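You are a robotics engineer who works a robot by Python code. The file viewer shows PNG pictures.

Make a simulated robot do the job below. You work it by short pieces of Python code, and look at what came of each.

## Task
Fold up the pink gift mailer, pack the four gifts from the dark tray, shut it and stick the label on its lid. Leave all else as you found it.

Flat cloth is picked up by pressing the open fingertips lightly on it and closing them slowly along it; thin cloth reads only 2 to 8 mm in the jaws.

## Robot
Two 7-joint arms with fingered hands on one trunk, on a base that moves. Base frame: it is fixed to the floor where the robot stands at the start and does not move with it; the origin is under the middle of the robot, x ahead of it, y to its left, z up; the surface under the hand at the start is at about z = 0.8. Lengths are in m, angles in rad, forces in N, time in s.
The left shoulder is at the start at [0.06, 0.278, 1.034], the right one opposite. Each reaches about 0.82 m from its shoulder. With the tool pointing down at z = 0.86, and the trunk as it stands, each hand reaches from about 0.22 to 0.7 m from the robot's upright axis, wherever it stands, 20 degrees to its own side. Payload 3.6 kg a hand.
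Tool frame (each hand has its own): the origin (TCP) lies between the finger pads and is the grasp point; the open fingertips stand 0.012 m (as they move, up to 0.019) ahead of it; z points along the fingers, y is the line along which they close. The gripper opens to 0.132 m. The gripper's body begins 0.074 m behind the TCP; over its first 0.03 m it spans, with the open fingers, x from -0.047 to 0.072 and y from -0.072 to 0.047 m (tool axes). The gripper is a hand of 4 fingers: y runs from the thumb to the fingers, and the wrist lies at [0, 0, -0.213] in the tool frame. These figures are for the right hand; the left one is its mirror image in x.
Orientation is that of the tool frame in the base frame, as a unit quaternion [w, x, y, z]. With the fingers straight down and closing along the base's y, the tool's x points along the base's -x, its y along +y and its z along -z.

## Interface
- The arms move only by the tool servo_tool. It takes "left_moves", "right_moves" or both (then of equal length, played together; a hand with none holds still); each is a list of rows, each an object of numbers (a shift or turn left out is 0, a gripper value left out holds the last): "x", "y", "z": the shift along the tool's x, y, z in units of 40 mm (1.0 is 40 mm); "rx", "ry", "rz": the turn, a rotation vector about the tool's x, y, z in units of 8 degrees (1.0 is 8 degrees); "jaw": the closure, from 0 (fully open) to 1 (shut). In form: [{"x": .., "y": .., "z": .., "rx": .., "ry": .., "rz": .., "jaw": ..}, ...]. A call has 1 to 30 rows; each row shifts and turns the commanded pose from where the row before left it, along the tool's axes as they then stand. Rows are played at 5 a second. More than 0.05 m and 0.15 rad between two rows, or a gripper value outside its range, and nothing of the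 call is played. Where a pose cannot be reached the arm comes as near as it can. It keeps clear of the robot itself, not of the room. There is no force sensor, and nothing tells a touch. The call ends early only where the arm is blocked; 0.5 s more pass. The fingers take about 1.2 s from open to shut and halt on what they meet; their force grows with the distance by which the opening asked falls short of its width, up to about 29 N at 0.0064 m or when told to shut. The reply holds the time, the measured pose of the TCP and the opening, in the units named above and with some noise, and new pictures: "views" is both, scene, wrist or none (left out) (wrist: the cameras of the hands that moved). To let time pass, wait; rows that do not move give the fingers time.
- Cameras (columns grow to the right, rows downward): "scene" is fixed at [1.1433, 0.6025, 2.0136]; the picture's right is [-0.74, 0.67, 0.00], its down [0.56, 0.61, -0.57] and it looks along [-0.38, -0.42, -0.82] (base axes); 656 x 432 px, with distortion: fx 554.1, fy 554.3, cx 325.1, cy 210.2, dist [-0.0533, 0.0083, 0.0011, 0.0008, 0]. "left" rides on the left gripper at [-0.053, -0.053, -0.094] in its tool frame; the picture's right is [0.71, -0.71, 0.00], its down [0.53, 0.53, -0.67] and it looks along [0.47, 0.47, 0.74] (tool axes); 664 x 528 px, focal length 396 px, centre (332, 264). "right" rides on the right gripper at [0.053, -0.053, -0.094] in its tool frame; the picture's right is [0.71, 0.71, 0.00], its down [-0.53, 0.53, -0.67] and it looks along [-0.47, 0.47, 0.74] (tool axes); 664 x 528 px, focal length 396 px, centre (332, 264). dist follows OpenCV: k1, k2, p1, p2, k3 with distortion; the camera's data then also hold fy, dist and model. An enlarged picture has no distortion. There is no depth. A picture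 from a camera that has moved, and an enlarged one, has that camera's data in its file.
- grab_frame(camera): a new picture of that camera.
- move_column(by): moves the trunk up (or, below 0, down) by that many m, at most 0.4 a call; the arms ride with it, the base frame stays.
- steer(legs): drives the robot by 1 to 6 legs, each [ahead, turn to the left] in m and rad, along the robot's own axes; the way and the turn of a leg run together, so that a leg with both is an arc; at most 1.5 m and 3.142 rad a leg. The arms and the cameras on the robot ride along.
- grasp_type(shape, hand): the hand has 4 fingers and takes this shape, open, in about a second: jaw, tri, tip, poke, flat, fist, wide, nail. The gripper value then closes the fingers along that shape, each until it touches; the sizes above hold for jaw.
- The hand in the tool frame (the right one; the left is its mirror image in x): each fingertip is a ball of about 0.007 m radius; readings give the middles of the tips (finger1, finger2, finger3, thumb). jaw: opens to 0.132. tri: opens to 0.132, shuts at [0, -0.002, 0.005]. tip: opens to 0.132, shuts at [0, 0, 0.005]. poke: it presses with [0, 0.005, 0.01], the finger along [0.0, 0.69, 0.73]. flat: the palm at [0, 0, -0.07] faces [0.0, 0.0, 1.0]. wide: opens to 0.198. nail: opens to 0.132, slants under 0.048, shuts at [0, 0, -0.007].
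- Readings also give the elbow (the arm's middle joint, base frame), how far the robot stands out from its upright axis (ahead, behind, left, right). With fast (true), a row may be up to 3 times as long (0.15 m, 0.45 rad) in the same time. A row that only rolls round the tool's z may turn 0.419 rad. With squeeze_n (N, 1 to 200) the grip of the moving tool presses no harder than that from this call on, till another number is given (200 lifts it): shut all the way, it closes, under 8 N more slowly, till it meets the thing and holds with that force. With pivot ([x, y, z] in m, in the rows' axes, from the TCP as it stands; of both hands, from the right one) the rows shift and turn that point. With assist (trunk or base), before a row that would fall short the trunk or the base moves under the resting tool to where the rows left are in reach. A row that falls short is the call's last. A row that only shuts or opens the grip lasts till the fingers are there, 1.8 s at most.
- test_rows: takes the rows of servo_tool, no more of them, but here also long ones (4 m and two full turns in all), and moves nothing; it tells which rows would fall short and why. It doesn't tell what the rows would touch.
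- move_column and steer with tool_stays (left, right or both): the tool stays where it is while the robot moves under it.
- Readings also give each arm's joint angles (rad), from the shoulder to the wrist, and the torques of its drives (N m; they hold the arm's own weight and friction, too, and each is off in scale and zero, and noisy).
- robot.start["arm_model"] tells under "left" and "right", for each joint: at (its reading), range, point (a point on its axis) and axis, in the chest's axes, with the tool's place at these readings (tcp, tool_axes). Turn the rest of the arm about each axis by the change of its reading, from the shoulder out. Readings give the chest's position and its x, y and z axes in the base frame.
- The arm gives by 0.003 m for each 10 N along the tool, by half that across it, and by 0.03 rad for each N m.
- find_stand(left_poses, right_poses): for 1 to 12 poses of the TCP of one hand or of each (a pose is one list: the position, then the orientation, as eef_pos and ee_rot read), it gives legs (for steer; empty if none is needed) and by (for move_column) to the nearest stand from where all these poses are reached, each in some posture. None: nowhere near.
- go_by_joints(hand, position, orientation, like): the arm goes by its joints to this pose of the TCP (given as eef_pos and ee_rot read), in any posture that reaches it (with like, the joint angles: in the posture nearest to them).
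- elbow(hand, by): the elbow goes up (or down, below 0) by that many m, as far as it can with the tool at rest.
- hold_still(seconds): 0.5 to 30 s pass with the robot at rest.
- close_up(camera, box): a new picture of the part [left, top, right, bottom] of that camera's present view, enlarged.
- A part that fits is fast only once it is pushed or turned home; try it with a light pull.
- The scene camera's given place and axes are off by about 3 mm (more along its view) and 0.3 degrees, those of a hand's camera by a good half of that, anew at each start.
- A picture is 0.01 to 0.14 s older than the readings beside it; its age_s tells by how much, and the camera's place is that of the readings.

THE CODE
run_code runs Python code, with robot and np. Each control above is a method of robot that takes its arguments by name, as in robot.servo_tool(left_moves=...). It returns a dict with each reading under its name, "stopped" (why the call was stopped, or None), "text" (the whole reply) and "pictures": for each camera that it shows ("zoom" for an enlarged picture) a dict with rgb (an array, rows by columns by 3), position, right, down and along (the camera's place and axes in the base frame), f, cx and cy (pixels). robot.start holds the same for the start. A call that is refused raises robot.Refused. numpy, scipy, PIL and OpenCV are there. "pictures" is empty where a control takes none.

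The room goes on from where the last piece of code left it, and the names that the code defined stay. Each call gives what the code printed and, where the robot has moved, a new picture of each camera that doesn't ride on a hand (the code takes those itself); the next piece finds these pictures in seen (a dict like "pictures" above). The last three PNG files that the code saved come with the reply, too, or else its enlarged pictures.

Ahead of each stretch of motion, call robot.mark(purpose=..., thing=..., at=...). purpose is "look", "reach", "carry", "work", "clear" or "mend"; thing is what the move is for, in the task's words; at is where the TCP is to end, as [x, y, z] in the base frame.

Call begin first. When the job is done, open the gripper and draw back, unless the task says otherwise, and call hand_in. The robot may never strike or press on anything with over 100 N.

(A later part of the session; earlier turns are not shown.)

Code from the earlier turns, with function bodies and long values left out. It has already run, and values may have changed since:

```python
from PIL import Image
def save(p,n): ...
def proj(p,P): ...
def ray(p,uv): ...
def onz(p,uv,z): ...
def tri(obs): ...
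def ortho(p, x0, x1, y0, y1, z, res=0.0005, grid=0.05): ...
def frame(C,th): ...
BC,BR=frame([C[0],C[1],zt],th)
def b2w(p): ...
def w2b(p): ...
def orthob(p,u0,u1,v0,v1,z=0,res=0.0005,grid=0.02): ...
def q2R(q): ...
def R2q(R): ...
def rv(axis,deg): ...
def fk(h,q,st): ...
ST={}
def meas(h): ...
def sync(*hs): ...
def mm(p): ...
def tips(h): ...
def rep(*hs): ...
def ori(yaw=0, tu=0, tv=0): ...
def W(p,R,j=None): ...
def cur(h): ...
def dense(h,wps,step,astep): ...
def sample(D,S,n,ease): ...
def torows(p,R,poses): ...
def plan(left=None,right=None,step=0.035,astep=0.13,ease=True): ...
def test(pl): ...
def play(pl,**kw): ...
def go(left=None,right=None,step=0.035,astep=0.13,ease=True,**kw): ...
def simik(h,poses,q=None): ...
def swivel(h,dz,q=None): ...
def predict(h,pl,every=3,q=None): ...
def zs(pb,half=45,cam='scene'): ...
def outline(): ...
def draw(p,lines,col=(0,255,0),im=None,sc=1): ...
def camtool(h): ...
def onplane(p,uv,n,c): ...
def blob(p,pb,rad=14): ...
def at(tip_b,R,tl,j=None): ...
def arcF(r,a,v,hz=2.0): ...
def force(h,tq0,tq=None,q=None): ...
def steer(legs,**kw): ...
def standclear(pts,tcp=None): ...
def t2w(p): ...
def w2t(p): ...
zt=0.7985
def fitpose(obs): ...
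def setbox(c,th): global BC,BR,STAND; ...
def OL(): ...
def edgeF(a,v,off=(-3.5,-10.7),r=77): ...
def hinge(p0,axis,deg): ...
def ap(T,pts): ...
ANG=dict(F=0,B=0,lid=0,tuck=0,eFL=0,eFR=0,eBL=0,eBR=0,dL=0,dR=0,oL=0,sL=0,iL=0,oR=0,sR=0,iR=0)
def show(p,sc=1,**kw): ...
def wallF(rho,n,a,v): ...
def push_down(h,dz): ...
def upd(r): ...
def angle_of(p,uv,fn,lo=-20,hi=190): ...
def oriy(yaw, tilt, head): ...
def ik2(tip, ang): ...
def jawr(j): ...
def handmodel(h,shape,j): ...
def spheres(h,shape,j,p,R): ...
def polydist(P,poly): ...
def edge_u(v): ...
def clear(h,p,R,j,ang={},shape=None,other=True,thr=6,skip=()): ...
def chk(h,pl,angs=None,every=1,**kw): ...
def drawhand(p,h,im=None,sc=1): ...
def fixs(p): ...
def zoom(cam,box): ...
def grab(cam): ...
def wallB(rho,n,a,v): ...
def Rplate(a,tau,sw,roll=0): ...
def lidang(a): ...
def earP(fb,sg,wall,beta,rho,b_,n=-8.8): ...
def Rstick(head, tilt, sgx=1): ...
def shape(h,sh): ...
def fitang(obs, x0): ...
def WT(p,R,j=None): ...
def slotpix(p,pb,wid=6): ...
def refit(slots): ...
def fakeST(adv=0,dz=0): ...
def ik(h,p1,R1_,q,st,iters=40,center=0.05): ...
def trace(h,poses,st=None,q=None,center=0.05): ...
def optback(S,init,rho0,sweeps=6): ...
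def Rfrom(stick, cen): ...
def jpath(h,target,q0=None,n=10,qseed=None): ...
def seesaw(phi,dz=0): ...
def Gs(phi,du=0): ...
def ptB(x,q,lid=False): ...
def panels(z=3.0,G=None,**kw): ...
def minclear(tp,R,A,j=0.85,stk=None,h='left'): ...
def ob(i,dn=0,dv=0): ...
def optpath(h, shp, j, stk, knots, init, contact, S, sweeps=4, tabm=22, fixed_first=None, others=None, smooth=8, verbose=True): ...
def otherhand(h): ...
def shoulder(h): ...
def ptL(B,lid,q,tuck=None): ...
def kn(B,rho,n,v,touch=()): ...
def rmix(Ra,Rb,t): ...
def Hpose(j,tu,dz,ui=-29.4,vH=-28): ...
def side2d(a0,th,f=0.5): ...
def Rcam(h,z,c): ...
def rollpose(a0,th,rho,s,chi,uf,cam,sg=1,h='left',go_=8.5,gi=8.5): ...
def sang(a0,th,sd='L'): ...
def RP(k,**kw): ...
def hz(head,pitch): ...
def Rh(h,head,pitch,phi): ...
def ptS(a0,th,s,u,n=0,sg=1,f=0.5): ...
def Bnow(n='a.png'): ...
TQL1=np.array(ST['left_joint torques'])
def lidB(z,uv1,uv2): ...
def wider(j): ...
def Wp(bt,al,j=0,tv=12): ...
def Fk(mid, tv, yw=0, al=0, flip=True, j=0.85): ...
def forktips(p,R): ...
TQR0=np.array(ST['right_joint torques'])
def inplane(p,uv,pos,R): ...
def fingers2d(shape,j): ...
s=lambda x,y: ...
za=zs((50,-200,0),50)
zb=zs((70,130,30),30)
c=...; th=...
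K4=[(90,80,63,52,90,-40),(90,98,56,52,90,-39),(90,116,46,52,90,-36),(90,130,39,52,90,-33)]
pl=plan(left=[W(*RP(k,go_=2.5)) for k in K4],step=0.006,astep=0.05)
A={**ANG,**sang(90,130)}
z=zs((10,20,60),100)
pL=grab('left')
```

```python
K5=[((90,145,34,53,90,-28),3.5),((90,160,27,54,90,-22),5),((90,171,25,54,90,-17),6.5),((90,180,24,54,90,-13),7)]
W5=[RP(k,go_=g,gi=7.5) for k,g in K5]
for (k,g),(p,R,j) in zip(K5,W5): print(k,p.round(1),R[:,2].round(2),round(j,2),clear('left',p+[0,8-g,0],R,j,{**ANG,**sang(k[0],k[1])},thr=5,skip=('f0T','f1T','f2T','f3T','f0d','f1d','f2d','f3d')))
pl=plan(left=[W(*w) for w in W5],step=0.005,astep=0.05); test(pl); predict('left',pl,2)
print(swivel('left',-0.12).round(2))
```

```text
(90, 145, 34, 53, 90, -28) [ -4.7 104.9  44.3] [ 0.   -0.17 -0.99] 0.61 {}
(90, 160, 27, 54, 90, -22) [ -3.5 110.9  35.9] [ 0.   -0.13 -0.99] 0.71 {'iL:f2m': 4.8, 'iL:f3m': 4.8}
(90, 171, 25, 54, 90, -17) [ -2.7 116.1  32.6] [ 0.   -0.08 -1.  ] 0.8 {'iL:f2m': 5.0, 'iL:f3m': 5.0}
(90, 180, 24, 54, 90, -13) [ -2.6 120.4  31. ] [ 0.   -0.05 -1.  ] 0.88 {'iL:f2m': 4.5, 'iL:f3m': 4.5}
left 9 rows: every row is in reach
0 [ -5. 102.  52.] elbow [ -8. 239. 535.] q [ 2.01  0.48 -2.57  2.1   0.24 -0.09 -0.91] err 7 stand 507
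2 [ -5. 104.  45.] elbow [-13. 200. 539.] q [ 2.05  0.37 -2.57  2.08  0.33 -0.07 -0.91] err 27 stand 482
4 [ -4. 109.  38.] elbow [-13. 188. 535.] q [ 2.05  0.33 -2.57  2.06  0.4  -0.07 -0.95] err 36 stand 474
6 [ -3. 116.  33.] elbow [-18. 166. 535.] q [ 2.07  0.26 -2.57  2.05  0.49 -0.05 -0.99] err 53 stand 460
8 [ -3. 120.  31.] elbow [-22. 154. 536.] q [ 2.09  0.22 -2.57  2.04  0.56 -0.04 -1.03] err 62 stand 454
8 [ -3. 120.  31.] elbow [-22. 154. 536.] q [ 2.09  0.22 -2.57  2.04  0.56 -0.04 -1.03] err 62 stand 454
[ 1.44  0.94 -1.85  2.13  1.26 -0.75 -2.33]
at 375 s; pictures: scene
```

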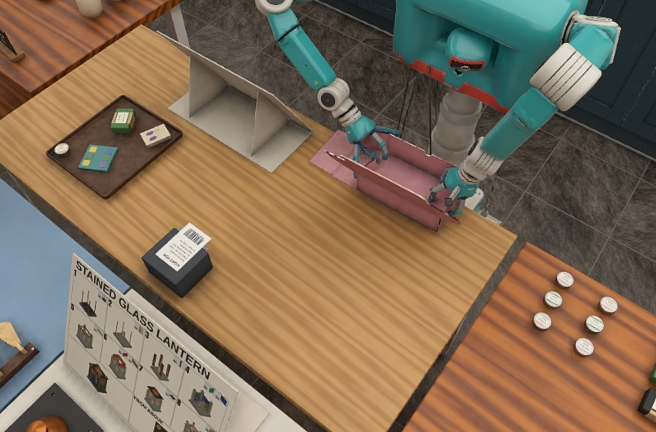

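```python
robot.mark(purpose='work',thing='left inner wall of the pink mailer',at=list(map(float,pl['left'][-1][0])))
upd(robot.elbow(hand='left',by=-0.09)); rep('left')
pl=plan(left=[W(*w) for w in W5],step=0.004,astep=0.05); test(pl)
r=play(pl,squeeze_n=20); rep(); print(r['text'][-400:])
A={**ANG,**sang(90,180)}
z=zs((10,20,60),100); save(z,'a.png')
pL=grab('left'); save(pL,'b.png'); Image.fromarray(show(pL,**A)).save('c.png')
```

```text
t 377.2 stopped None
left [ -3.7 103.1  49.7] z [ 0.01 -0.27 -0.96] y [-0.71  0.67 -0.2 ] gap 0.0651  err [ 1.5  2.4 -3.5] rot 0.9 elbow [-17. 379. 448.]
   q [1.581, 0.876, -2.039, 2.117, 1.25, -0.602, -2.239] tq [10.56, 3.34, 6.44, 0.87, -0.19, 0.83, -0.18]
   tips [[23.6, 129.0, 37.5], [-30.6, 126.9, 37.3], [-31.4, 75.3, 52.6], [25.4, 74.9, 52.9]]
left 10 rows: every row is in reach
t 379.7 stopped None
left [ -0.  118.5  33.1] z [ 0.   -0.05 -1.  ] y [-0.71  0.7  -0.04] gap 0.0316  err [ 2.6 -1.9  2.1] rot 0.7 elbow [ -4. 339. 449.]
   q [1.621, 0.742, -2.073, 2.044, 1.323, -0.777, -2.208] tq [8.2, 4.42, -0.64, -0.24, 0.04, -0.54, -0.25]
   tips [[9.2, 127.6, 32.7], [-8.9, 126.9, 32.5], [-10.9, 106.9, 33.2], [9.1, 108.8, 34.0]]
right [ -22.2 -112.1   46.8] z [ 0.03  0.77 -0.64] y [0.03 0.64 0.77] gap 0.0209  err [-0.4 -2.6 -3.1] rot 0.2 elbow [ -64. -484.  380.]
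   q [1.335, 0.887, -2.0, 2.007, 0.787, 0.007, 0.319] tq [9.49, 3.19, 6.02, 1.95, -0.08, 0.87, 0.0]
   tips [[-118.8, -115.8, 52.9], [-22.3, -99.0, 56.2], [71.5, -122.4, 51.7], [-22.6, -118.8, 30.4]]
19, 6.02, 1.95, -0.08, 0.87, 0.0]
right_elbow: [0.4075, -0.3936, 1.178]
left joints allow a turn about the tool's z of: [1.047, -5.934]
trunk travel left (down, up): [-0.471, 0.205]
robot x, y, heading: [0.0312, -0.0129, 0.174]
stands out: [0.454, 0.26, 0.453, 0.52]
chest position: [0.0337, -0.0097, 1.1967]
chest axes: [[0.9851, 0.1713, -0.0154], [-0.1714, 0.9852, 0.0007], [0.0153, 0.002, 0.9999]]
at 380 s; pictures: scene, a.png, b.png, c.png
```

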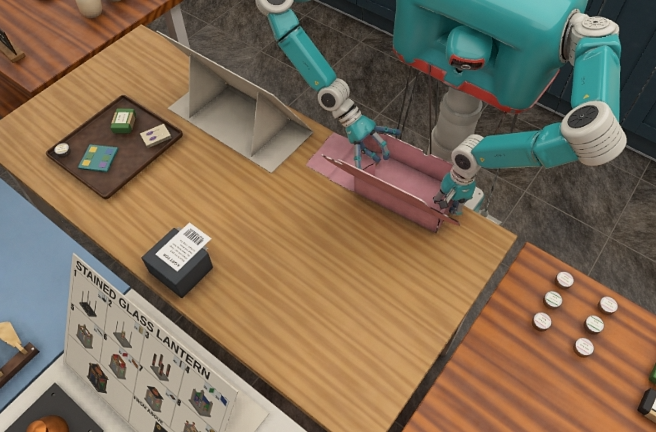

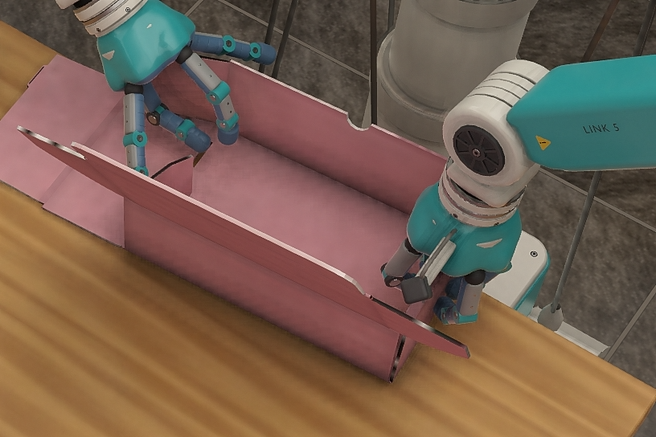

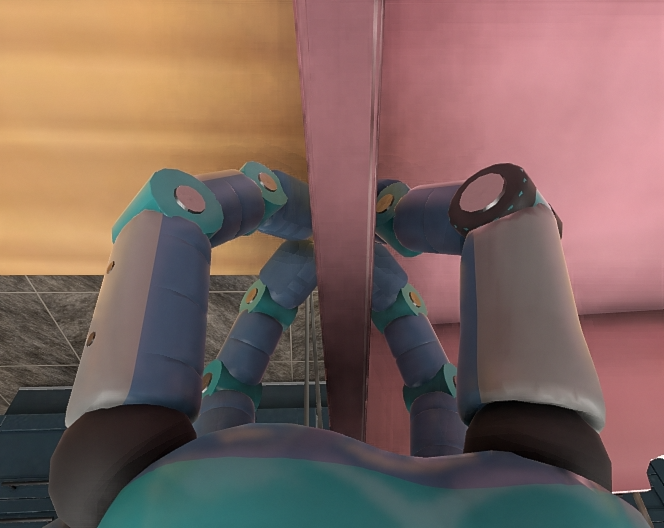

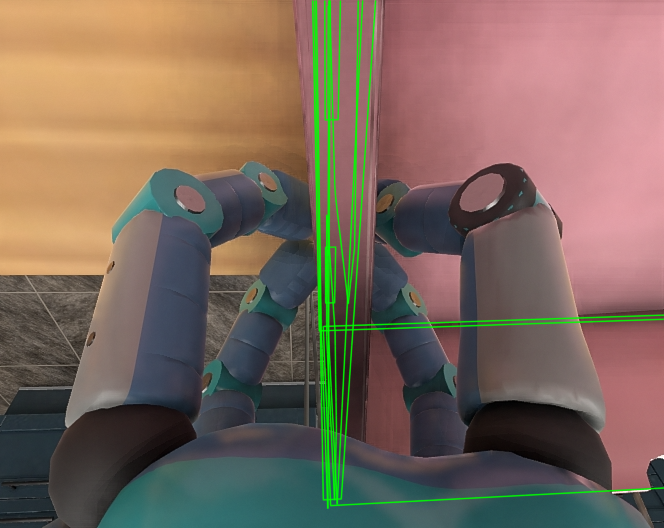

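```python
print(r['text']); print([k for k in r.keys()])
pr=grab('right'); save(pr,'a.png')
z=zs((0,110,10),22,cam='right') if False else None
c_=proj(pr,b2w(np.array([0,115,30])/1000))[0]; print(c_)
zr=zoom('right',[max(0,c_[0]-130),max(0,c_[1]-105),min(664,c_[0]+130),c_[1]+105]); save(zr,'b.png')
```

```text
time: 379.7
left_eef_pos: [0.3448, 0.2092, 0.8316]
left_ee_rot: [-0.006, -0.482, 0.876, -0.025]
left_finger_gap: 0.0316
left_shape: jaw
left_fingertips: [[-0.0129, -0.0002, 0.0], [0.0002, 0.0122, 0.0001], [0.0159, -0.0003, 0.0005], [0.0006, -0.0133, -0.0004]]
left_joint angles: [1.621, 0.742, -2.073, 2.044, 1.323, -0.777, -2.208]
left_joint torques: [8.2, 4.42, -0.64, -0.24, 0.04, -0.54, -0.25]
left_elbow: [0.2953, 0.4243, 1.2475]
right_eef_pos: [0.3711, -0.021, 0.8453]
right_ee_rot: [-0.036, -0.077, 0.902, 0.422]
right_finger_gap: 0.0209
right_shape: tip
right_fingertips: [[0.0964, -0.0001, -0.0097], [0.0006, 0.0156, 0.004], [-0.094, -0.0005, -0.0082], [0.0001, -0.0169, 0.0053]]
right_joint angles: [1.335, 0.887, -2.0, 2.007, 0.787, 0.007, 0.319]
right_joint torques: [9.49, 3.19, 6.02, 1.95, -0.08, 0.87, 0.0]
right_elbow: [0.4075, -0.3936, 1.178]
left joints allow a turn about the tool's z of: [1.047, -5.934]
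trunk travel left (down, up): [-0.471, 0.205]
robot x, y, heading: [0.0312, -0.0129, 0.174]
stands out: [0.454, 0.26, 0.453, 0.52]
chest position: [0.0337, -0.0097, 1.1967]
chest axes: [[0.9851, 0.1713, -0.0154], [-0.1714, 0.9852, 0.0007], [0.0153, 0.002, 0.9999]]
['stopped', 'text', 'time', 'left_eef_pos', 'left_ee_rot', 'left_finger_gap', 'left_shape', 'left_fingertips', 'left_joint angles', 'left_joint torques', 'left_elbow', 'right_eef_pos', 'right_ee_rot', 'right_finger_gap', 'right_shape', 'right_fingertips', 'right_joint angles', 'right_joint torques', 'right_elbow', "left joints allow a turn about the tool's z of", 'trunk travel left (down, up)', 'robot x, y, heading', 'stands out', 'chest position', 'chest axes', 'pictures']
[433.45593074 198.29372102]
at 380 s; pictures: a.png, b.png
```

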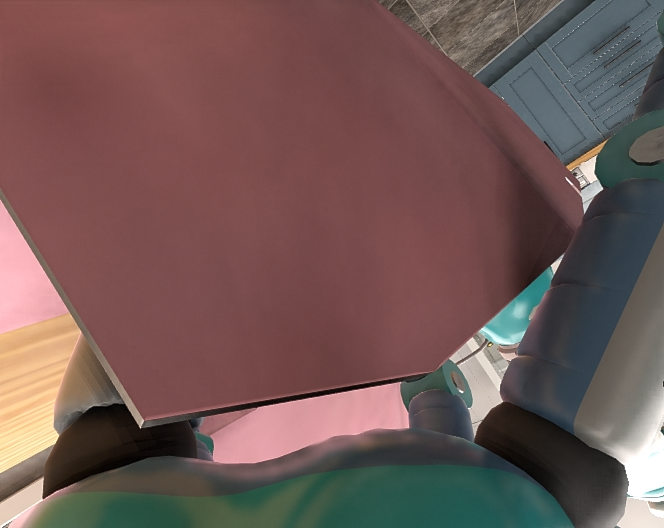

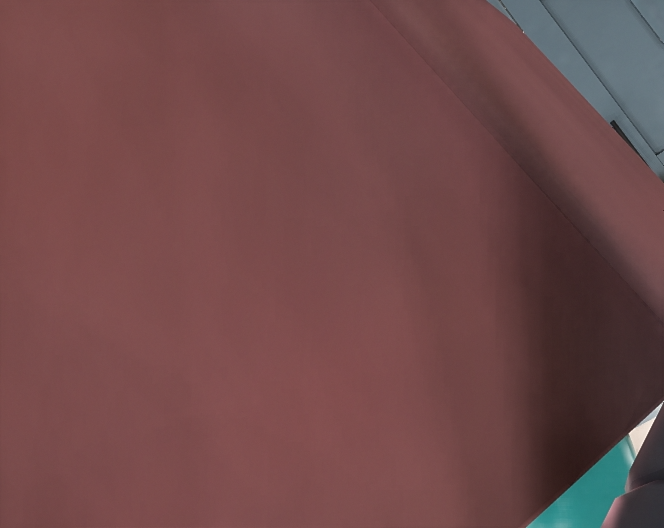

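```python
print(force('left',TQL1))
z2=zs((-70,120,80),12); save(z2,'a.png')
z3=zs((78,122,20),14); save(z3,'b.png')
zl=zoom('left',[250,0,450,160]); save(zl,'c.png')
```

```text
[  2.7   4.4 -10. ]
at 380 s; pictures: a.png, b.png, c.png
```

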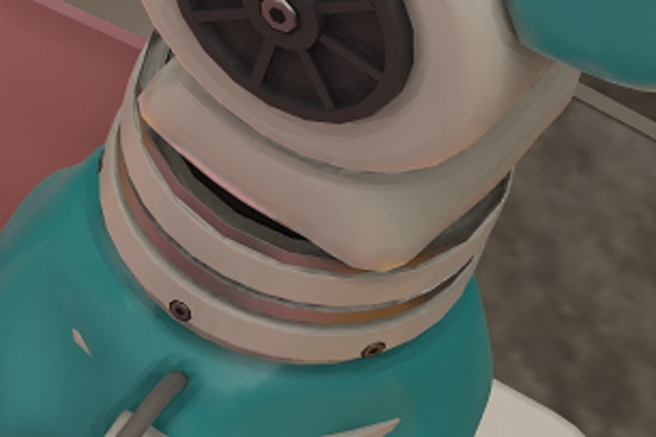

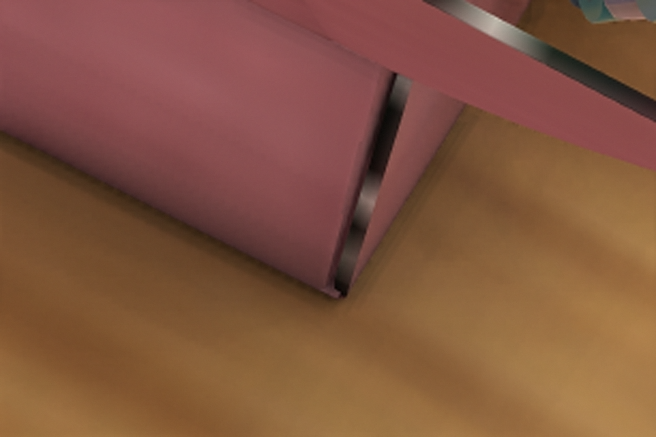

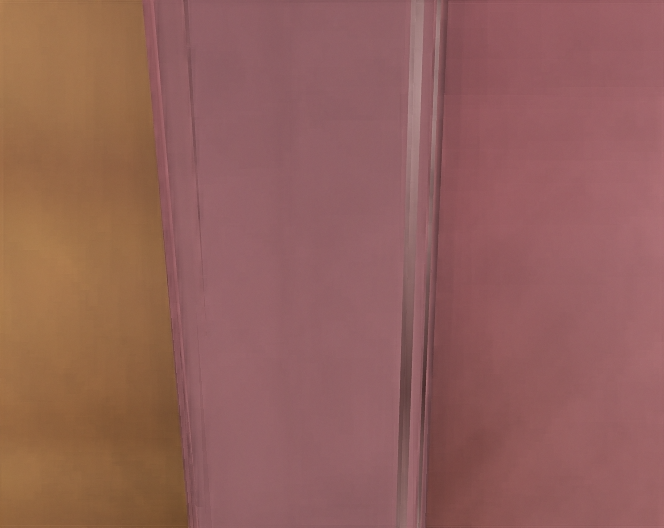

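```python
p0,R0_=cur('left')
robot.mark(purpose='work',thing='left inner wall of the pink mailer',at=list(map(float,W(p0+[0,-2,-6],R0_)[0])))
r=play({'left':[W(p0+[0,-1.5,0],R0_,1.0)]*2+[W(p0+[0,-2,-dz],R0_,1.0) for dz in (2,4,6,7,7,7)]},squeeze_n=29); rep('left'); print(force('left',TQL1)); print([l for l in r['text'].split('\n') if not l.startswith(('left','right','chest','trunk','robot','stands','time'))])
zl2=zoom('left',[250,0,450,160]); save(zl2,'c.png')
pL=grab('left'); save(pL,'b.png')
```

```text
t 381.8 stopped None
left [  0.  118.7  32.8] z [ 0.   -0.05 -1.  ] y [-0.72  0.7  -0.03] gap 0.0317  err [2.6 0.3 8.8] rot 0.8 elbow [  0. 338. 447.]
   q [1.62, 0.737, -2.072, 2.037, 1.328, -0.782, -2.208] tq [4.36, 0.33, -1.08, -1.47, -0.39, 0.61, -0.33]
   tips [[9.2, 127.8, 32.4], [-8.8, 127.1, 32.3], [-10.8, 107.1, 32.8], [9.1, 109.1, 33.7]]
[  4.9  -3.  -27.7]
[]
at 382 s; pictures: scene, c.png, b.png
```

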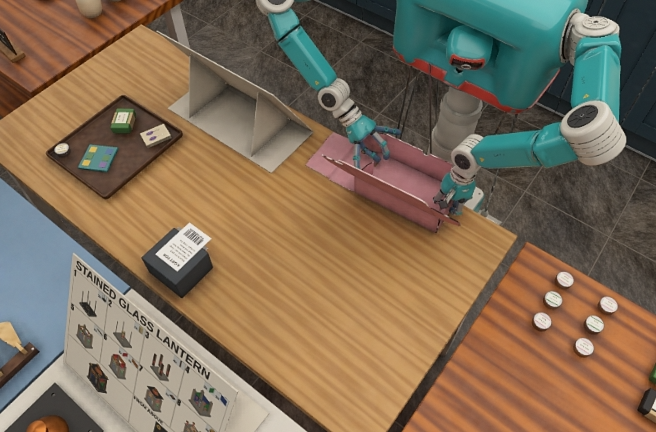

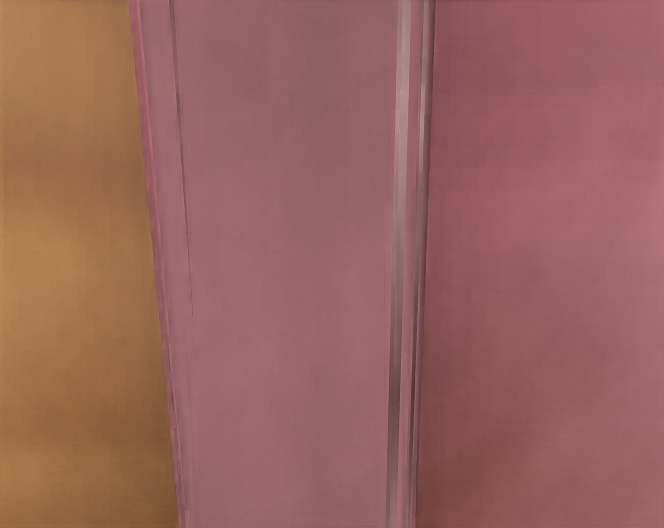

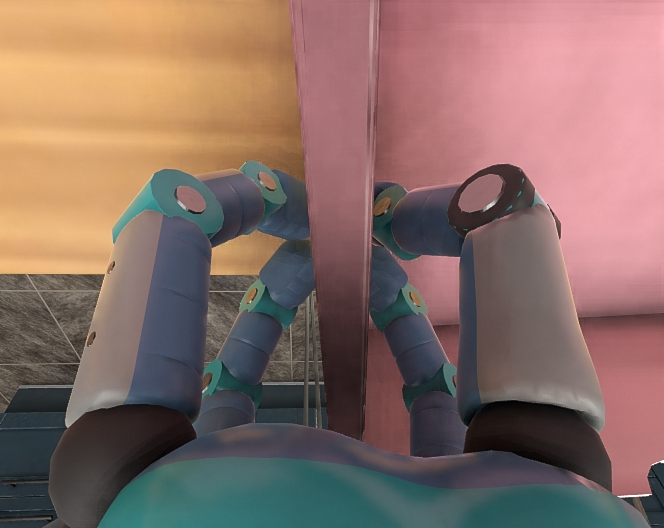

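```python
ANG.update(sang(90,180)); ANG.update(eFL=90,eBL=90,B=85,F=88)
def Jp(mid,r,tv,yw=0):
    R=rv([0,0,1],-yw)@ori(0,0,tv); return np.array(mid,float)-R@np.array([0,0,5.]),R,(73-r)/66
A0=Jp((-4,-203,64),73,38)
pr0,Rr0=cur('right'); p0,R0_=cur('left')
pl=plan(right=[W(pr0+[3,-25,3],Rr0,0.85),W(A0[0],A0[1],0.85)],left=[W(p0+[0,0,3],R0_,1.0)],step=0.02); test(pl)
chk('right',pl,lambda t:{**ANG,'eFR':35-10*t,'eBR':max(55,90-120*t)},thr=3)
robot.mark(purpose='reach',thing='right ears of the pink mailer',at=list(map(float,W(*A0)[0])))
r=play(pl)
if not r['stopped']: shape('right','jaw')
rep()
A={**ANG,'eFR':25,'eBR':58}
z=zs((10,-90,50),80); save(z,'a.png')
Image.fromarray(show(z,sc=1.5,**A)).save('b.png')
pr=grab('right'); Image.fromarray(show(pr,**A)).save('c.png')
```

```text
left 7 rows: every row is in reach
right 7 rows: every row is in reach
0 [ -21. -118.   51.] {'eBR:f2d': 1.8, 'eBR:f2T': -1.8}
t 385.3 stopped None
left [1.000e-01 1.185e+02 3.280e+01] z [ 0.   -0.05 -1.  ] y [-0.72  0.7  -0.03] gap 0.0317  err [2.7 0.1 5.8] rot 0.8 elbow [  0. 338. 447.]
   q [1.621, 0.735, -2.07, 2.039, 1.325, -0.784, -2.204] tq [5.07, 0.25, -0.55, -0.38, -0.17, 0.54, -0.31]
   tips [[9.2, 127.6, 32.4], [-8.8, 126.9, 32.3], [-10.8, 106.9, 32.8], [9.2, 108.8, 33.7]]
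right [  -5.7 -209.4   65. ] z [-0.    0.62 -0.79] y [-0.    0.79  0.62] gap 0.1268  err [-1.7 -3.3 -2.9] rot 0.3 elbow [ -58. -460.  493.]
   q [1.759, 0.899, -2.478, 2.023, 0.742, 0.208, 0.466] tq [9.55, 3.26, 3.82, 0.44, 0.04, 0.52, 0.04]
   tips [[-78.9, -206.3, 60.7], [-6.2, -149.4, 103.8], [66.9, -205.7, 60.9], [-5.3, -262.3, 16.3]]
at 385 s; pictures: scene, a.png, b.png, c.png
```

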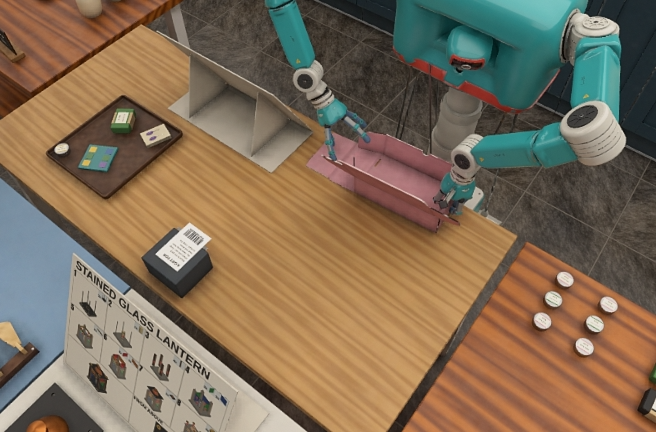

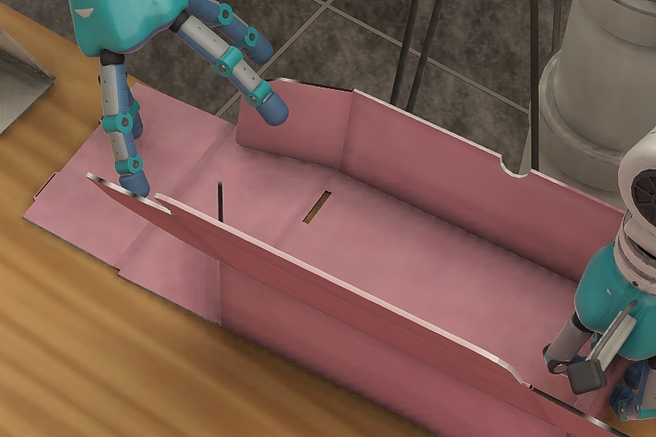

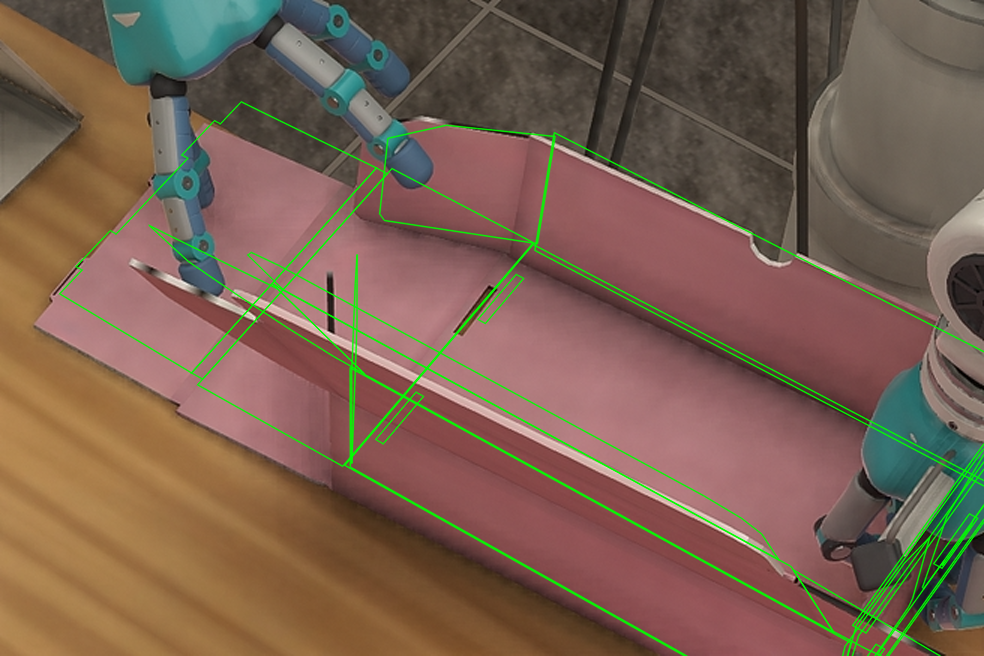

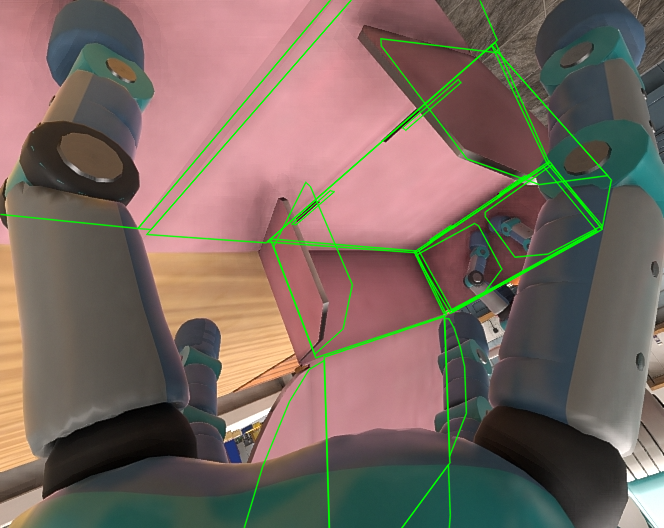

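```python
c,th=fitpose([(z,s(35,326),(73.5,-285,3)),(z,s(177,411),(80,-202.5,3)),(z,s(464,336),(-26,-115.7,3)),(z,s(453,331),(-26,-119.8,3)),(z,s(498,290),(-59,-115.7,3)),(z,s(330,486),(80,-123.5,3)),(z3,(345,296),(80,125,1.5))])
print('in old frame',mm([*c,zt])); setbox(c,th); rep()
zr=zoom('right',[405,160,615,327]); save(zr,'a.png'); Image.fromarray(show(zr,**A)).save('b.png')
pr=grab('right'); Image.fromarray(show(pr,**A)).save('c.png')
```

```text
pose [0.3755 0.0914] 15.35 table [-167.5  -15.7   -1. ] res [[0.2, -0.8], [-0.6, 0.4], [0.5, -0.6], [-0.0, 0.9], [-0.3, -0.8], [0.2, 0.0], [-0.0, 1.0]]
in old frame [ 5.5 -3.1  0. ]
t 385.3 stopped None
left [  1.6 121.7  32.8] z [ 0.   -0.05 -1.  ] y [-0.67  0.74 -0.03] gap 0.0317  err [ 2.7 -0.   5.8] rot 0.8 elbow [ 14. 341. 447.]
   q [1.621, 0.735, -2.07, 2.039, 1.325, -0.784, -2.204] tq [5.07, 0.25, -0.55, -0.38, -0.17, 0.54, -0.31]
   tips [[11.3, 130.3, 32.4], [-6.7, 130.6, 32.3], [-9.9, 110.8, 32.8], [10.2, 111.5, 33.7]]
right [ -23.2 -205.3   65. ] z [ 0.03  0.62 -0.79] y [0.04 0.79 0.62] gap 0.1268  err [-1.9 -3.2 -2.9] rot 0.3 elbow [ -90. -452.  493.]
   q [1.759, 0.899, -2.478, 2.023, 0.742, 0.208, 0.466] tq [9.55, 3.26, 3.82, 0.44, 0.04, 0.52, 0.04]
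   tips [[-96.1, -197.9, 60.7], [-20.3, -145.4, 103.8], [49.5, -205.8, 60.9], [-26.0, -258.1, 16.3]]
at 385 s; pictures: a.png, b.png, c.png
```

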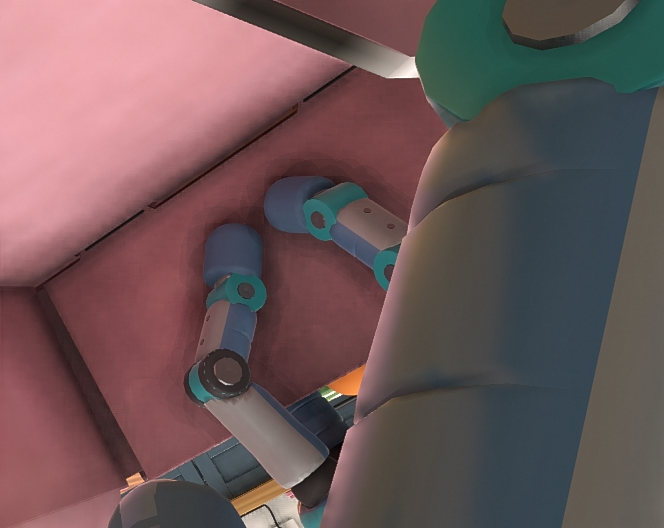

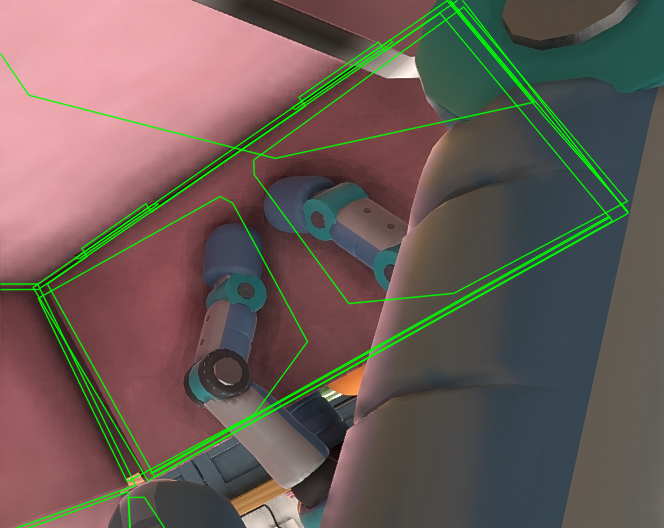

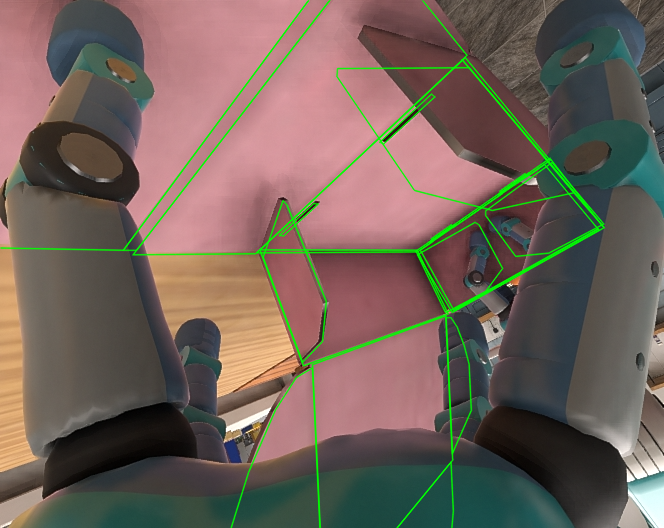

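```python
zr=zoom('right',[410,195,500,267]); save(zr,'a.png')
ln=lambda zz:[(-70,115.8,zz),(70,115.8,zz)]
im=draw(zr,[ln(3)],col=(0,255,0)); im=draw(zr,[ln(4.2)],col=(255,255,0),im=im); im=draw(zr,[ln(6.5)],col=(0,255,255),im=im); Image.fromarray(im).save('b.png')
```

```text
at 385 s; pictures: a.png, b.png
```

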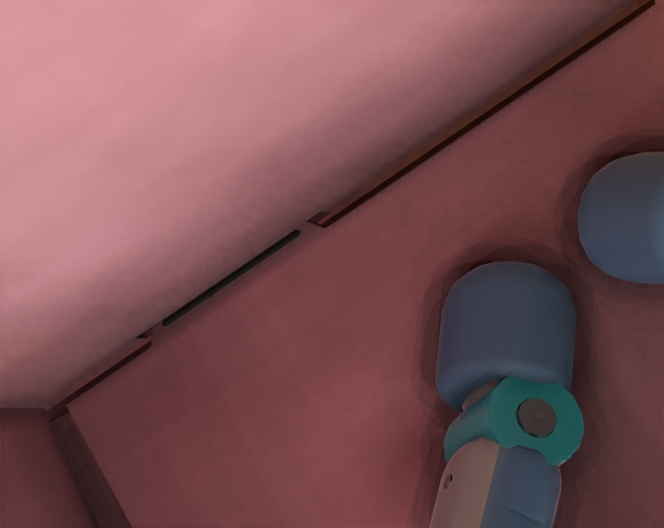

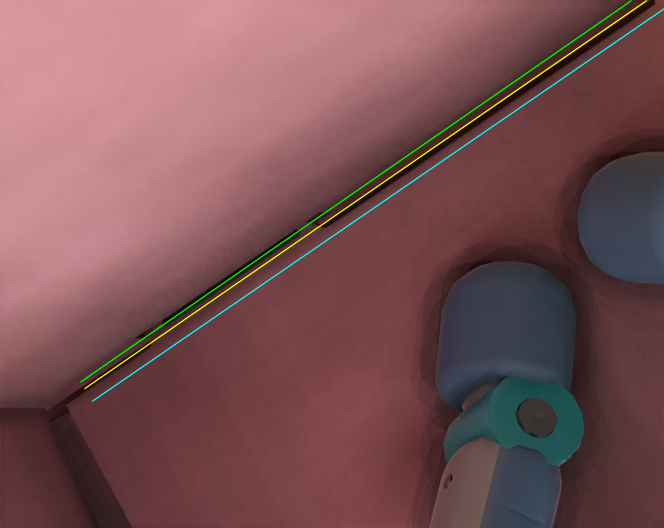

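```python
sync('right')
EJ=[((-8,-188,58),66,38),((0,-170,55),59,38),((0,-150,53),45,38),((0,-125,50),37,38),((0,-88,48),35,38)]
pl=plan(right=[W(*Jp(*a)) for a in EJ],step=0.012); test(pl); predict('right',pl,3)
def earang(mid,r):
    e=79-r; x=-121-mid[1]; b=np.radians(np.arange(0,170.)); g=-e*np.cos(b)+x*np.sin(b)
    ok=np.where(g>=8.5)[0]; return float(ok[0]) if len(ok) else 170.
for i,(p,R,j) in enumerate(pl['right']):
    pb=mm(p); Rb=BR.T@R; b=earang(pb+Rb@[0,0,5],jawr(j))
    c=clear('right',pb,Rb,j,{**ANG,'eFR':max(25,b),'eBR':max(58,b)},thr=3,skip=('f0T','f2T')); print(i,pb,b,c)
```

```text
right 13 rows: every row is in reach
0 [ -19. -202.   64.] elbow [ -86. -448.  490.] q [ 1.76  0.87 -2.48  1.99  0.74  0.23  0.48] err 0 stand 95
3 [  -1. -176.   60.] elbow [ -68. -416.  487.] q [ 1.77  0.75 -2.48  1.91  0.75  0.27  0.53] err 0 stand 80
6 [  -0. -145.   56.] elbow [ -59. -400.  478.] q [ 1.75  0.7  -2.41  1.9   0.79  0.21  0.54] err 0 stand 96
9 [  -0. -113.   53.] elbow [ -51. -384.  469.] q [ 1.73  0.64 -2.34  1.88  0.82  0.15  0.56] err 0 stand 117
12 [  0. -91.  52.] elbow [ -46. -371.  463.] q [ 1.72  0.59 -2.3   1.87  0.84  0.11  0.57] err 0 stand 131
12 [  0. -91.  52.] elbow [ -46. -371.  463.] q [ 1.72  0.59 -2.3   1.87  0.84  0.11  0.57] err 0 stand 131
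0 [ -19.4 -201.7   64.2] 12.0 {}
1 [ -11.6 -194.5   62.7] 16.0 {}
2 [  -5.7 -186.    61.1] 22.0 {}
3 [  -1.4 -176.3   59.5] 29.0 {'eFR:f0d': 1.5}
4 [  -0.  -166.    58.2] 41.0 {'eFR:f0d': 1.3}
5 [  -0.  -155.4   57.2] 57.0 {'eFR:f0d': 2.4, 'eBR:f2d': 1.7}
6 [  -0.  -144.8   55.9] 73.0 {'eBR:f2d': 2.6}
7 [  -0.  -134.2   54.7] 88.0 {}
8 [   0.  -123.6   53.7] 103.0 {}
9 [  -0.  -112.9   53.1] 116.0 {'eFR:f0d': 2.7}
10 [  -0.  -102.3   52.5] 127.0 {'eFR:f0d': 2.2}
11 [ -0.  -94.8  52.1] 134.0 {'eFR:f0d': 2.3}
12 [  0.  -91.1  51.9] 136.0 {'eFR:f0d': 1.8}
at 385 s; pictures: scene
```

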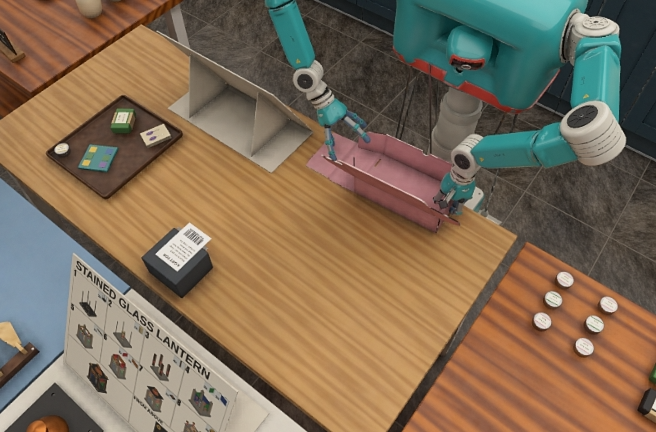

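```python
EJ=[((-8,-188,58),66,38,4),((0,-170,55),59,38,4),((0,-150,53),45,38,3),((0,-125,50),37,38,1),((0,-86,48),35,38,0)]
pl=plan(right=[W(*Jp(*a)) for a in EJ],step=0.011)
robot.mark(purpose='work',thing='right ears of the pink mailer',at=list(map(float,pl['right'][-1][0])))
r=play(pl,squeeze_n=15); rep()
A={**ANG,'eFR':137,'eBR':137}
z=zs((10,-60,50),80); save(z,'a.png')
Image.fromarray(show(z,sc=1.5,**A)).save('b.png')
pr=grab('right'); Image.fromarray(show(pr,**A)).save('c.png')
```

```text
t 388.6 stopped None
left [  1.6 121.6  32.7] z [ 0.   -0.04 -1.  ] y [-0.67  0.74 -0.03] gap 0.0317  err [ 2.7 -0.1  5.7] rot 0.7 elbow [ 14. 340. 445.]
   q [1.621, 0.735, -2.072, 2.039, 1.325, -0.784, -2.208] tq [5.09, 0.82, -0.34, -0.28, -0.06, 0.56, -0.13]
   tips [[11.3, 130.2, 32.3], [-6.7, 130.5, 32.2], [-9.9, 110.7, 32.7], [10.1, 111.4, 33.6]]
right [  1.  -87.8  50.9] z [ 0.    0.61 -0.79] y [0.   0.79 0.61] gap 0.0558  err [ 1.   1.3 -1. ] rot 0.3 elbow [ -46. -371.  464.]
   q [1.726, 0.592, -2.293, 1.874, 0.833, 0.098, 0.583] tq [10.45, 4.37, 5.65, -0.26, -0.01, 0.4, -0.01]
   tips [[-31.3, -84.8, 46.5], [0.7, -59.2, 67.2], [40.7, -84.5, 44.9], [0.7, -111.0, 26.4]]
at 389 s; pictures: scene, a.png, b.png, c.png
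```

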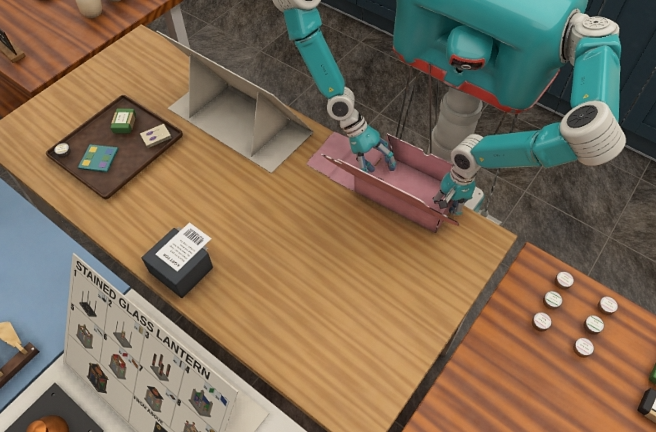

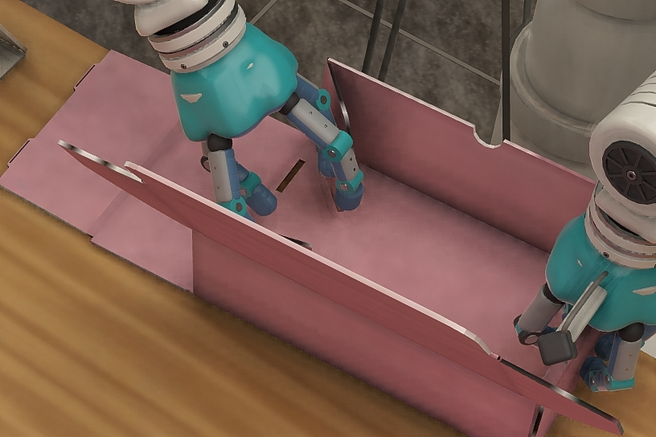

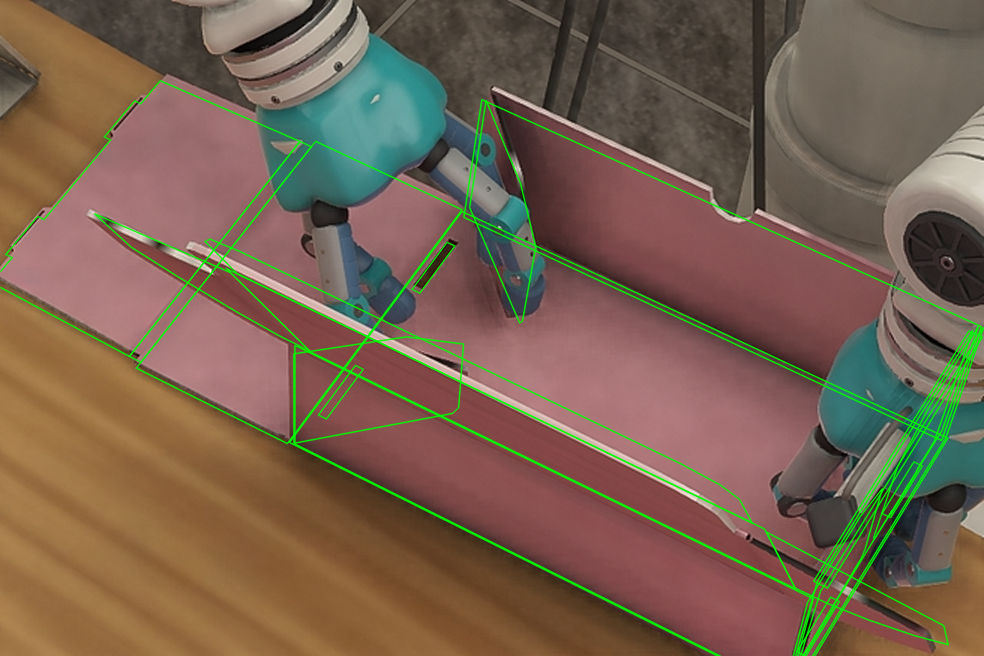

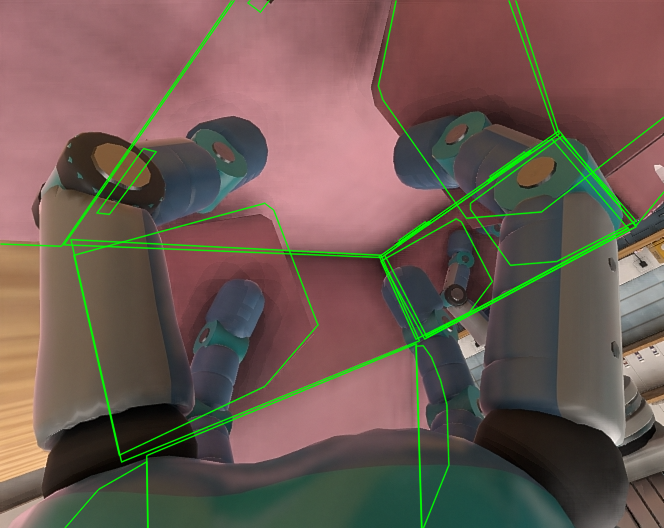

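```python
upd(robot.hold_still(seconds=14))
# the frame the box will have after turning it about the left pinch
pin=meas('left')[0].copy(); dth=-6.8
BC0,BR0=BC.copy(),BR.copy(); th0=np.arctan2(BR[1,0],BR[0,0])
cN=pin+rv([0,0,1],dth)@(BC-pin); setbox(cN[:2],th0+np.radians(dth)); print(w2t(BC),[round(edge_u(v),1) for v in (-268,-184,0,120)])
KR=[(0,0,55,59,0,-95),(0,0,55,59,0,-54),(15,2,55,59,0,-54),(30,8,56,58,0,-54),(45,16,57,57,0,-54),(57,24,58,56,0,-54),(64,31,58,56,10,-53),(69,37,58,56,34,-50),(74,44,58,56,62,-47),(80,53,58,55,84,-44),(86,64,58,55,90,-42),(90,80,58,54,90,-40),(90,100,55,54,90,-38),(90,120,48,54,90,-34),(90,140,38,54,90,-28),(90,160,28,54,90,-20),(90,180,24,54,90,-12)]
hold=(np.array([0,35,15.]),ori(45,0,0),0.42)
qs=np.array([-0.178,0.721,-1.244,1.628,-1.384,-1.311,0.])
for cam in ('out','front'):
    print(cam); q=None
    for i,k in enumerate(KR):
        p,R,j=rollpose(*k,cam,sg=-1,h='right'); ang={**ANG,'F':83,'B':84,'eFR':82 if k[0]<75 else 90,'eBR':82 if k[0]<75 else 90,**sang(k[0],k[1],'R')}
        c=clear('right',p,R,j,ang,shape='jaw',other=hold,thr=10)
        c={a:b for a,b in c.items() if not (a[:2] in('oR','iR','sR','eF','eB') and a[-1] in 'Tdmp' and b>-1.5)}
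        if q is None:
            cand=[ik('right',b2w(p/1000),BR@R,np.r_[qs[:4],s5*1.38,s6*1.3,q7],ST,iters=80) for s5 in(1,-1) for s6 in (1,-1) for q7 in(-1.5,0,1.5)]
            print([(x[0].round(1).tolist()) for x in cand if x[1]<1][:12:2]); q=min([x for x in cand if x[1]<1 and x[0][4]>0],key=lambda x:abs(x[0][6]))[0]
        q,e,pts=ik('right',b2w(p/1000),BR@R,q,ST); print(' ',i,k[:2],c,q.round(2),round(e),mm(pts[3]).round(),round(standclear(pts)))
setbox(BC0[:2],th0)
```

```text
[-181.9  -16.1   -1. ] [np.float64(-29.7), np.float64(-32.1), np.float64(-37.5), np.float64(-40.9)]
out
[[-0.2, 0.5, -1.3, 1.6, 1.4, 1.3, -0.3], [-0.3, 0.5, -1.2, 1.6, 1.3, 1.2, -0.2], [-0.6, 0.2, -0.7, 1.6, 0.8, 0.9, 0.0], [-0.6, 0.2, -0.6, 1.6, 0.6, 0.8, 0.1], [-0.7, 0.1, -0.6, 1.6, -2.6, -0.8, -3.0], [-0.1, 0.5, -1.4, 1.6, -1.7, -1.4, 2.9]]
  0 (0, 0) {} [-0.57  0.24 -0.75  1.58  0.81  0.9  -0.  ] 0 [-476. -377.  131.] 343
  1 (0, 0) {} [-0.49  0.22 -0.71  1.57  0.87  0.84 -0.04] 0 [-451. -375.  118.] 305
  2 (15, 2) {} [-0.56  0.24 -0.66  1.72  0.87  0.74 -0.36] 0 [-472. -378.  129.] 297
  3 (30, 8) {} [-0.65  0.22 -0.61  1.87  0.85  0.62 -0.75] 0 [-495. -368.  141.] 295
  4 (45, 16) {} [-0.73  0.15 -0.58  2.01  0.81  0.49 -1.16] 0 [-516. -344.  153.] 301
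  5 (57, 24) {} [-0.79  0.07 -0.59  2.09  0.76  0.4  -1.5 ] 0 [-528. -316.  163.] 312
  6 (64, 31) {} [-0.74  0.16 -0.57  2.16  0.72  0.25 -1.61] 0 [-520. -347.  156.] 296
  7 (69, 37) {} [-0.5   0.49 -0.53  2.24  0.8  -0.03 -1.51] 0 [-451. -457.  144.] 241
  8 (74, 44) {} [ 0.    0.93 -0.74  2.22  1.19 -0.19 -1.49] 0 [-288. -567.  195.] 178
  9 (80, 53) {} [ 0.47  1.   -0.97  2.11  1.6  -0.49 -1.63] 0 [-172. -565.  243.] 125
  10 (86, 64) {} [ 0.72  0.95 -1.1   2.11  1.4  -0.7  -1.28] 0 [-112. -539.  268.] 133
  11 (90, 80) {} [ 0.9   0.84 -1.2   2.12  1.21 -0.95 -0.96] 0 [ -68. -503.  284.] 150
  12 (90, 100) {} [ 1.02  0.73 -1.27  2.07  1.17 -1.16 -0.83] 0 [ -39. -465.  294.] 149
  13 (90, 120) {} [ 1.1   0.65 -1.35  2.01  1.17 -1.28 -0.76] 0 [ -21. -434.  302.] 143
  14 (90, 140) {} [ 1.14  0.6  -1.41  1.96  1.17 -1.32 -0.74] 0 [ -14. -418.  306.] 138
  15 (90, 160) {} [ 1.15  0.6  -1.45  1.94  1.16 -1.3  -0.74] 0 [ -13. -417.  307.] 136
  16 (90, 180) {} [ 1.17  0.59 -1.49  1.93  1.17 -1.33 -0.72] 0 [ -10. -411.  312.] 136
front
[[-0.2, 0.5, -1.3, 1.6, 1.4, 1.4, 1.3], [-0.2, 0.5, -1.2, 1.6, 1.3, 1.3, 1.3], [-0.8, -0.4, -0.1, 1.6, 2.6, -0.8, -0.6], [-0.5, 0.3, -0.9, 1.6, -2.1, -1.0, -1.7], [-0.2, 0.5, -1.3, 1.6, -1.7, -1.4, -1.8]]
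  0 (0, 0) {} [-0.83 -0.37 -0.08  1.56  2.57 -0.8  -0.61] 0 [-495. -199.  172.] 343
  1 (0, 0) {} [-0.73 -0.38 -0.06  1.55  2.56 -0.72 -0.6 ] 0 [-472. -201.  156.] 305
  2 (15, 2) {} [-0.8  -0.37 -0.1   1.7   2.51 -0.64 -0.81] 0 [-489. -202.  166.] 297
  3 (30, 8) {} [-0.88 -0.35 -0.18  1.86  2.47 -0.55 -1.08] 0 [-506. -201.  179.] 295
  4 (45, 16) {} [-0.95 -0.33 -0.27  1.99  2.43 -0.46 -1.42] 0 [-520. -198.  193.] 301
  5 (57, 24) {} [-1.01 -0.33 -0.37  2.08  2.41 -0.4  -1.76] 0 [-529. -192.  205.] 312
  6 (64, 31) {} [-0.9  -0.15 -0.39  2.15  2.24 -0.3  -1.69] 0 [-534. -249.  181.] 296
  7 (69, 37) {} [-0.47  0.54 -0.57  2.24  2.11  0.05 -1.22] 0 [-441. -471.  147.] 241
  8 (74, 44) {} [ 0.23  1.08 -1.03  2.23  2.28  0.1  -0.91] 0 [-236. -588.  237.] 178
  9 (80, 53) {} [ 0.94  1.12 -1.56  2.12  2.31 -0.09 -0.6 ] 0 [-104. -562.  332.] 125
  10 (86, 64) {} [ 1.5   0.94 -2.06  2.11  2.21  0.02 -0.19] 0 [ -25. -485.  429.] 134
  11 (90, 80) {} [ 1.92  0.58 -2.41  2.1   2.33  0.17  0.07] 0 [   2. -353.  520.] 175
  12 (90, 100) {} [ 2.09  0.32 -2.5   2.05  2.34  0.12  0.32] 0 [ -13. -263.  549.] 209
  13 (90, 120) {} [ 2.15  0.18 -2.51  1.99  2.23  0.01  0.56] 0 [ -26. -218.  549.] 232
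  14 (90, 140) {} [ 2.13  0.13 -2.5   1.94  2.06 -0.08  0.76] 0 [ -27. -205.  538.] 241
  15 (90, 160) {} [ 2.09  0.13 -2.5   1.92  1.87 -0.12  0.94] 0 [ -21. -209.  527.] 236
  16 (90, 180) {} [ 1.95  0.27 -2.35  1.91  1.63 -0.39  1.06] 0 [   2. -257.  504.] 228
at 403 s; pictures: scene
```

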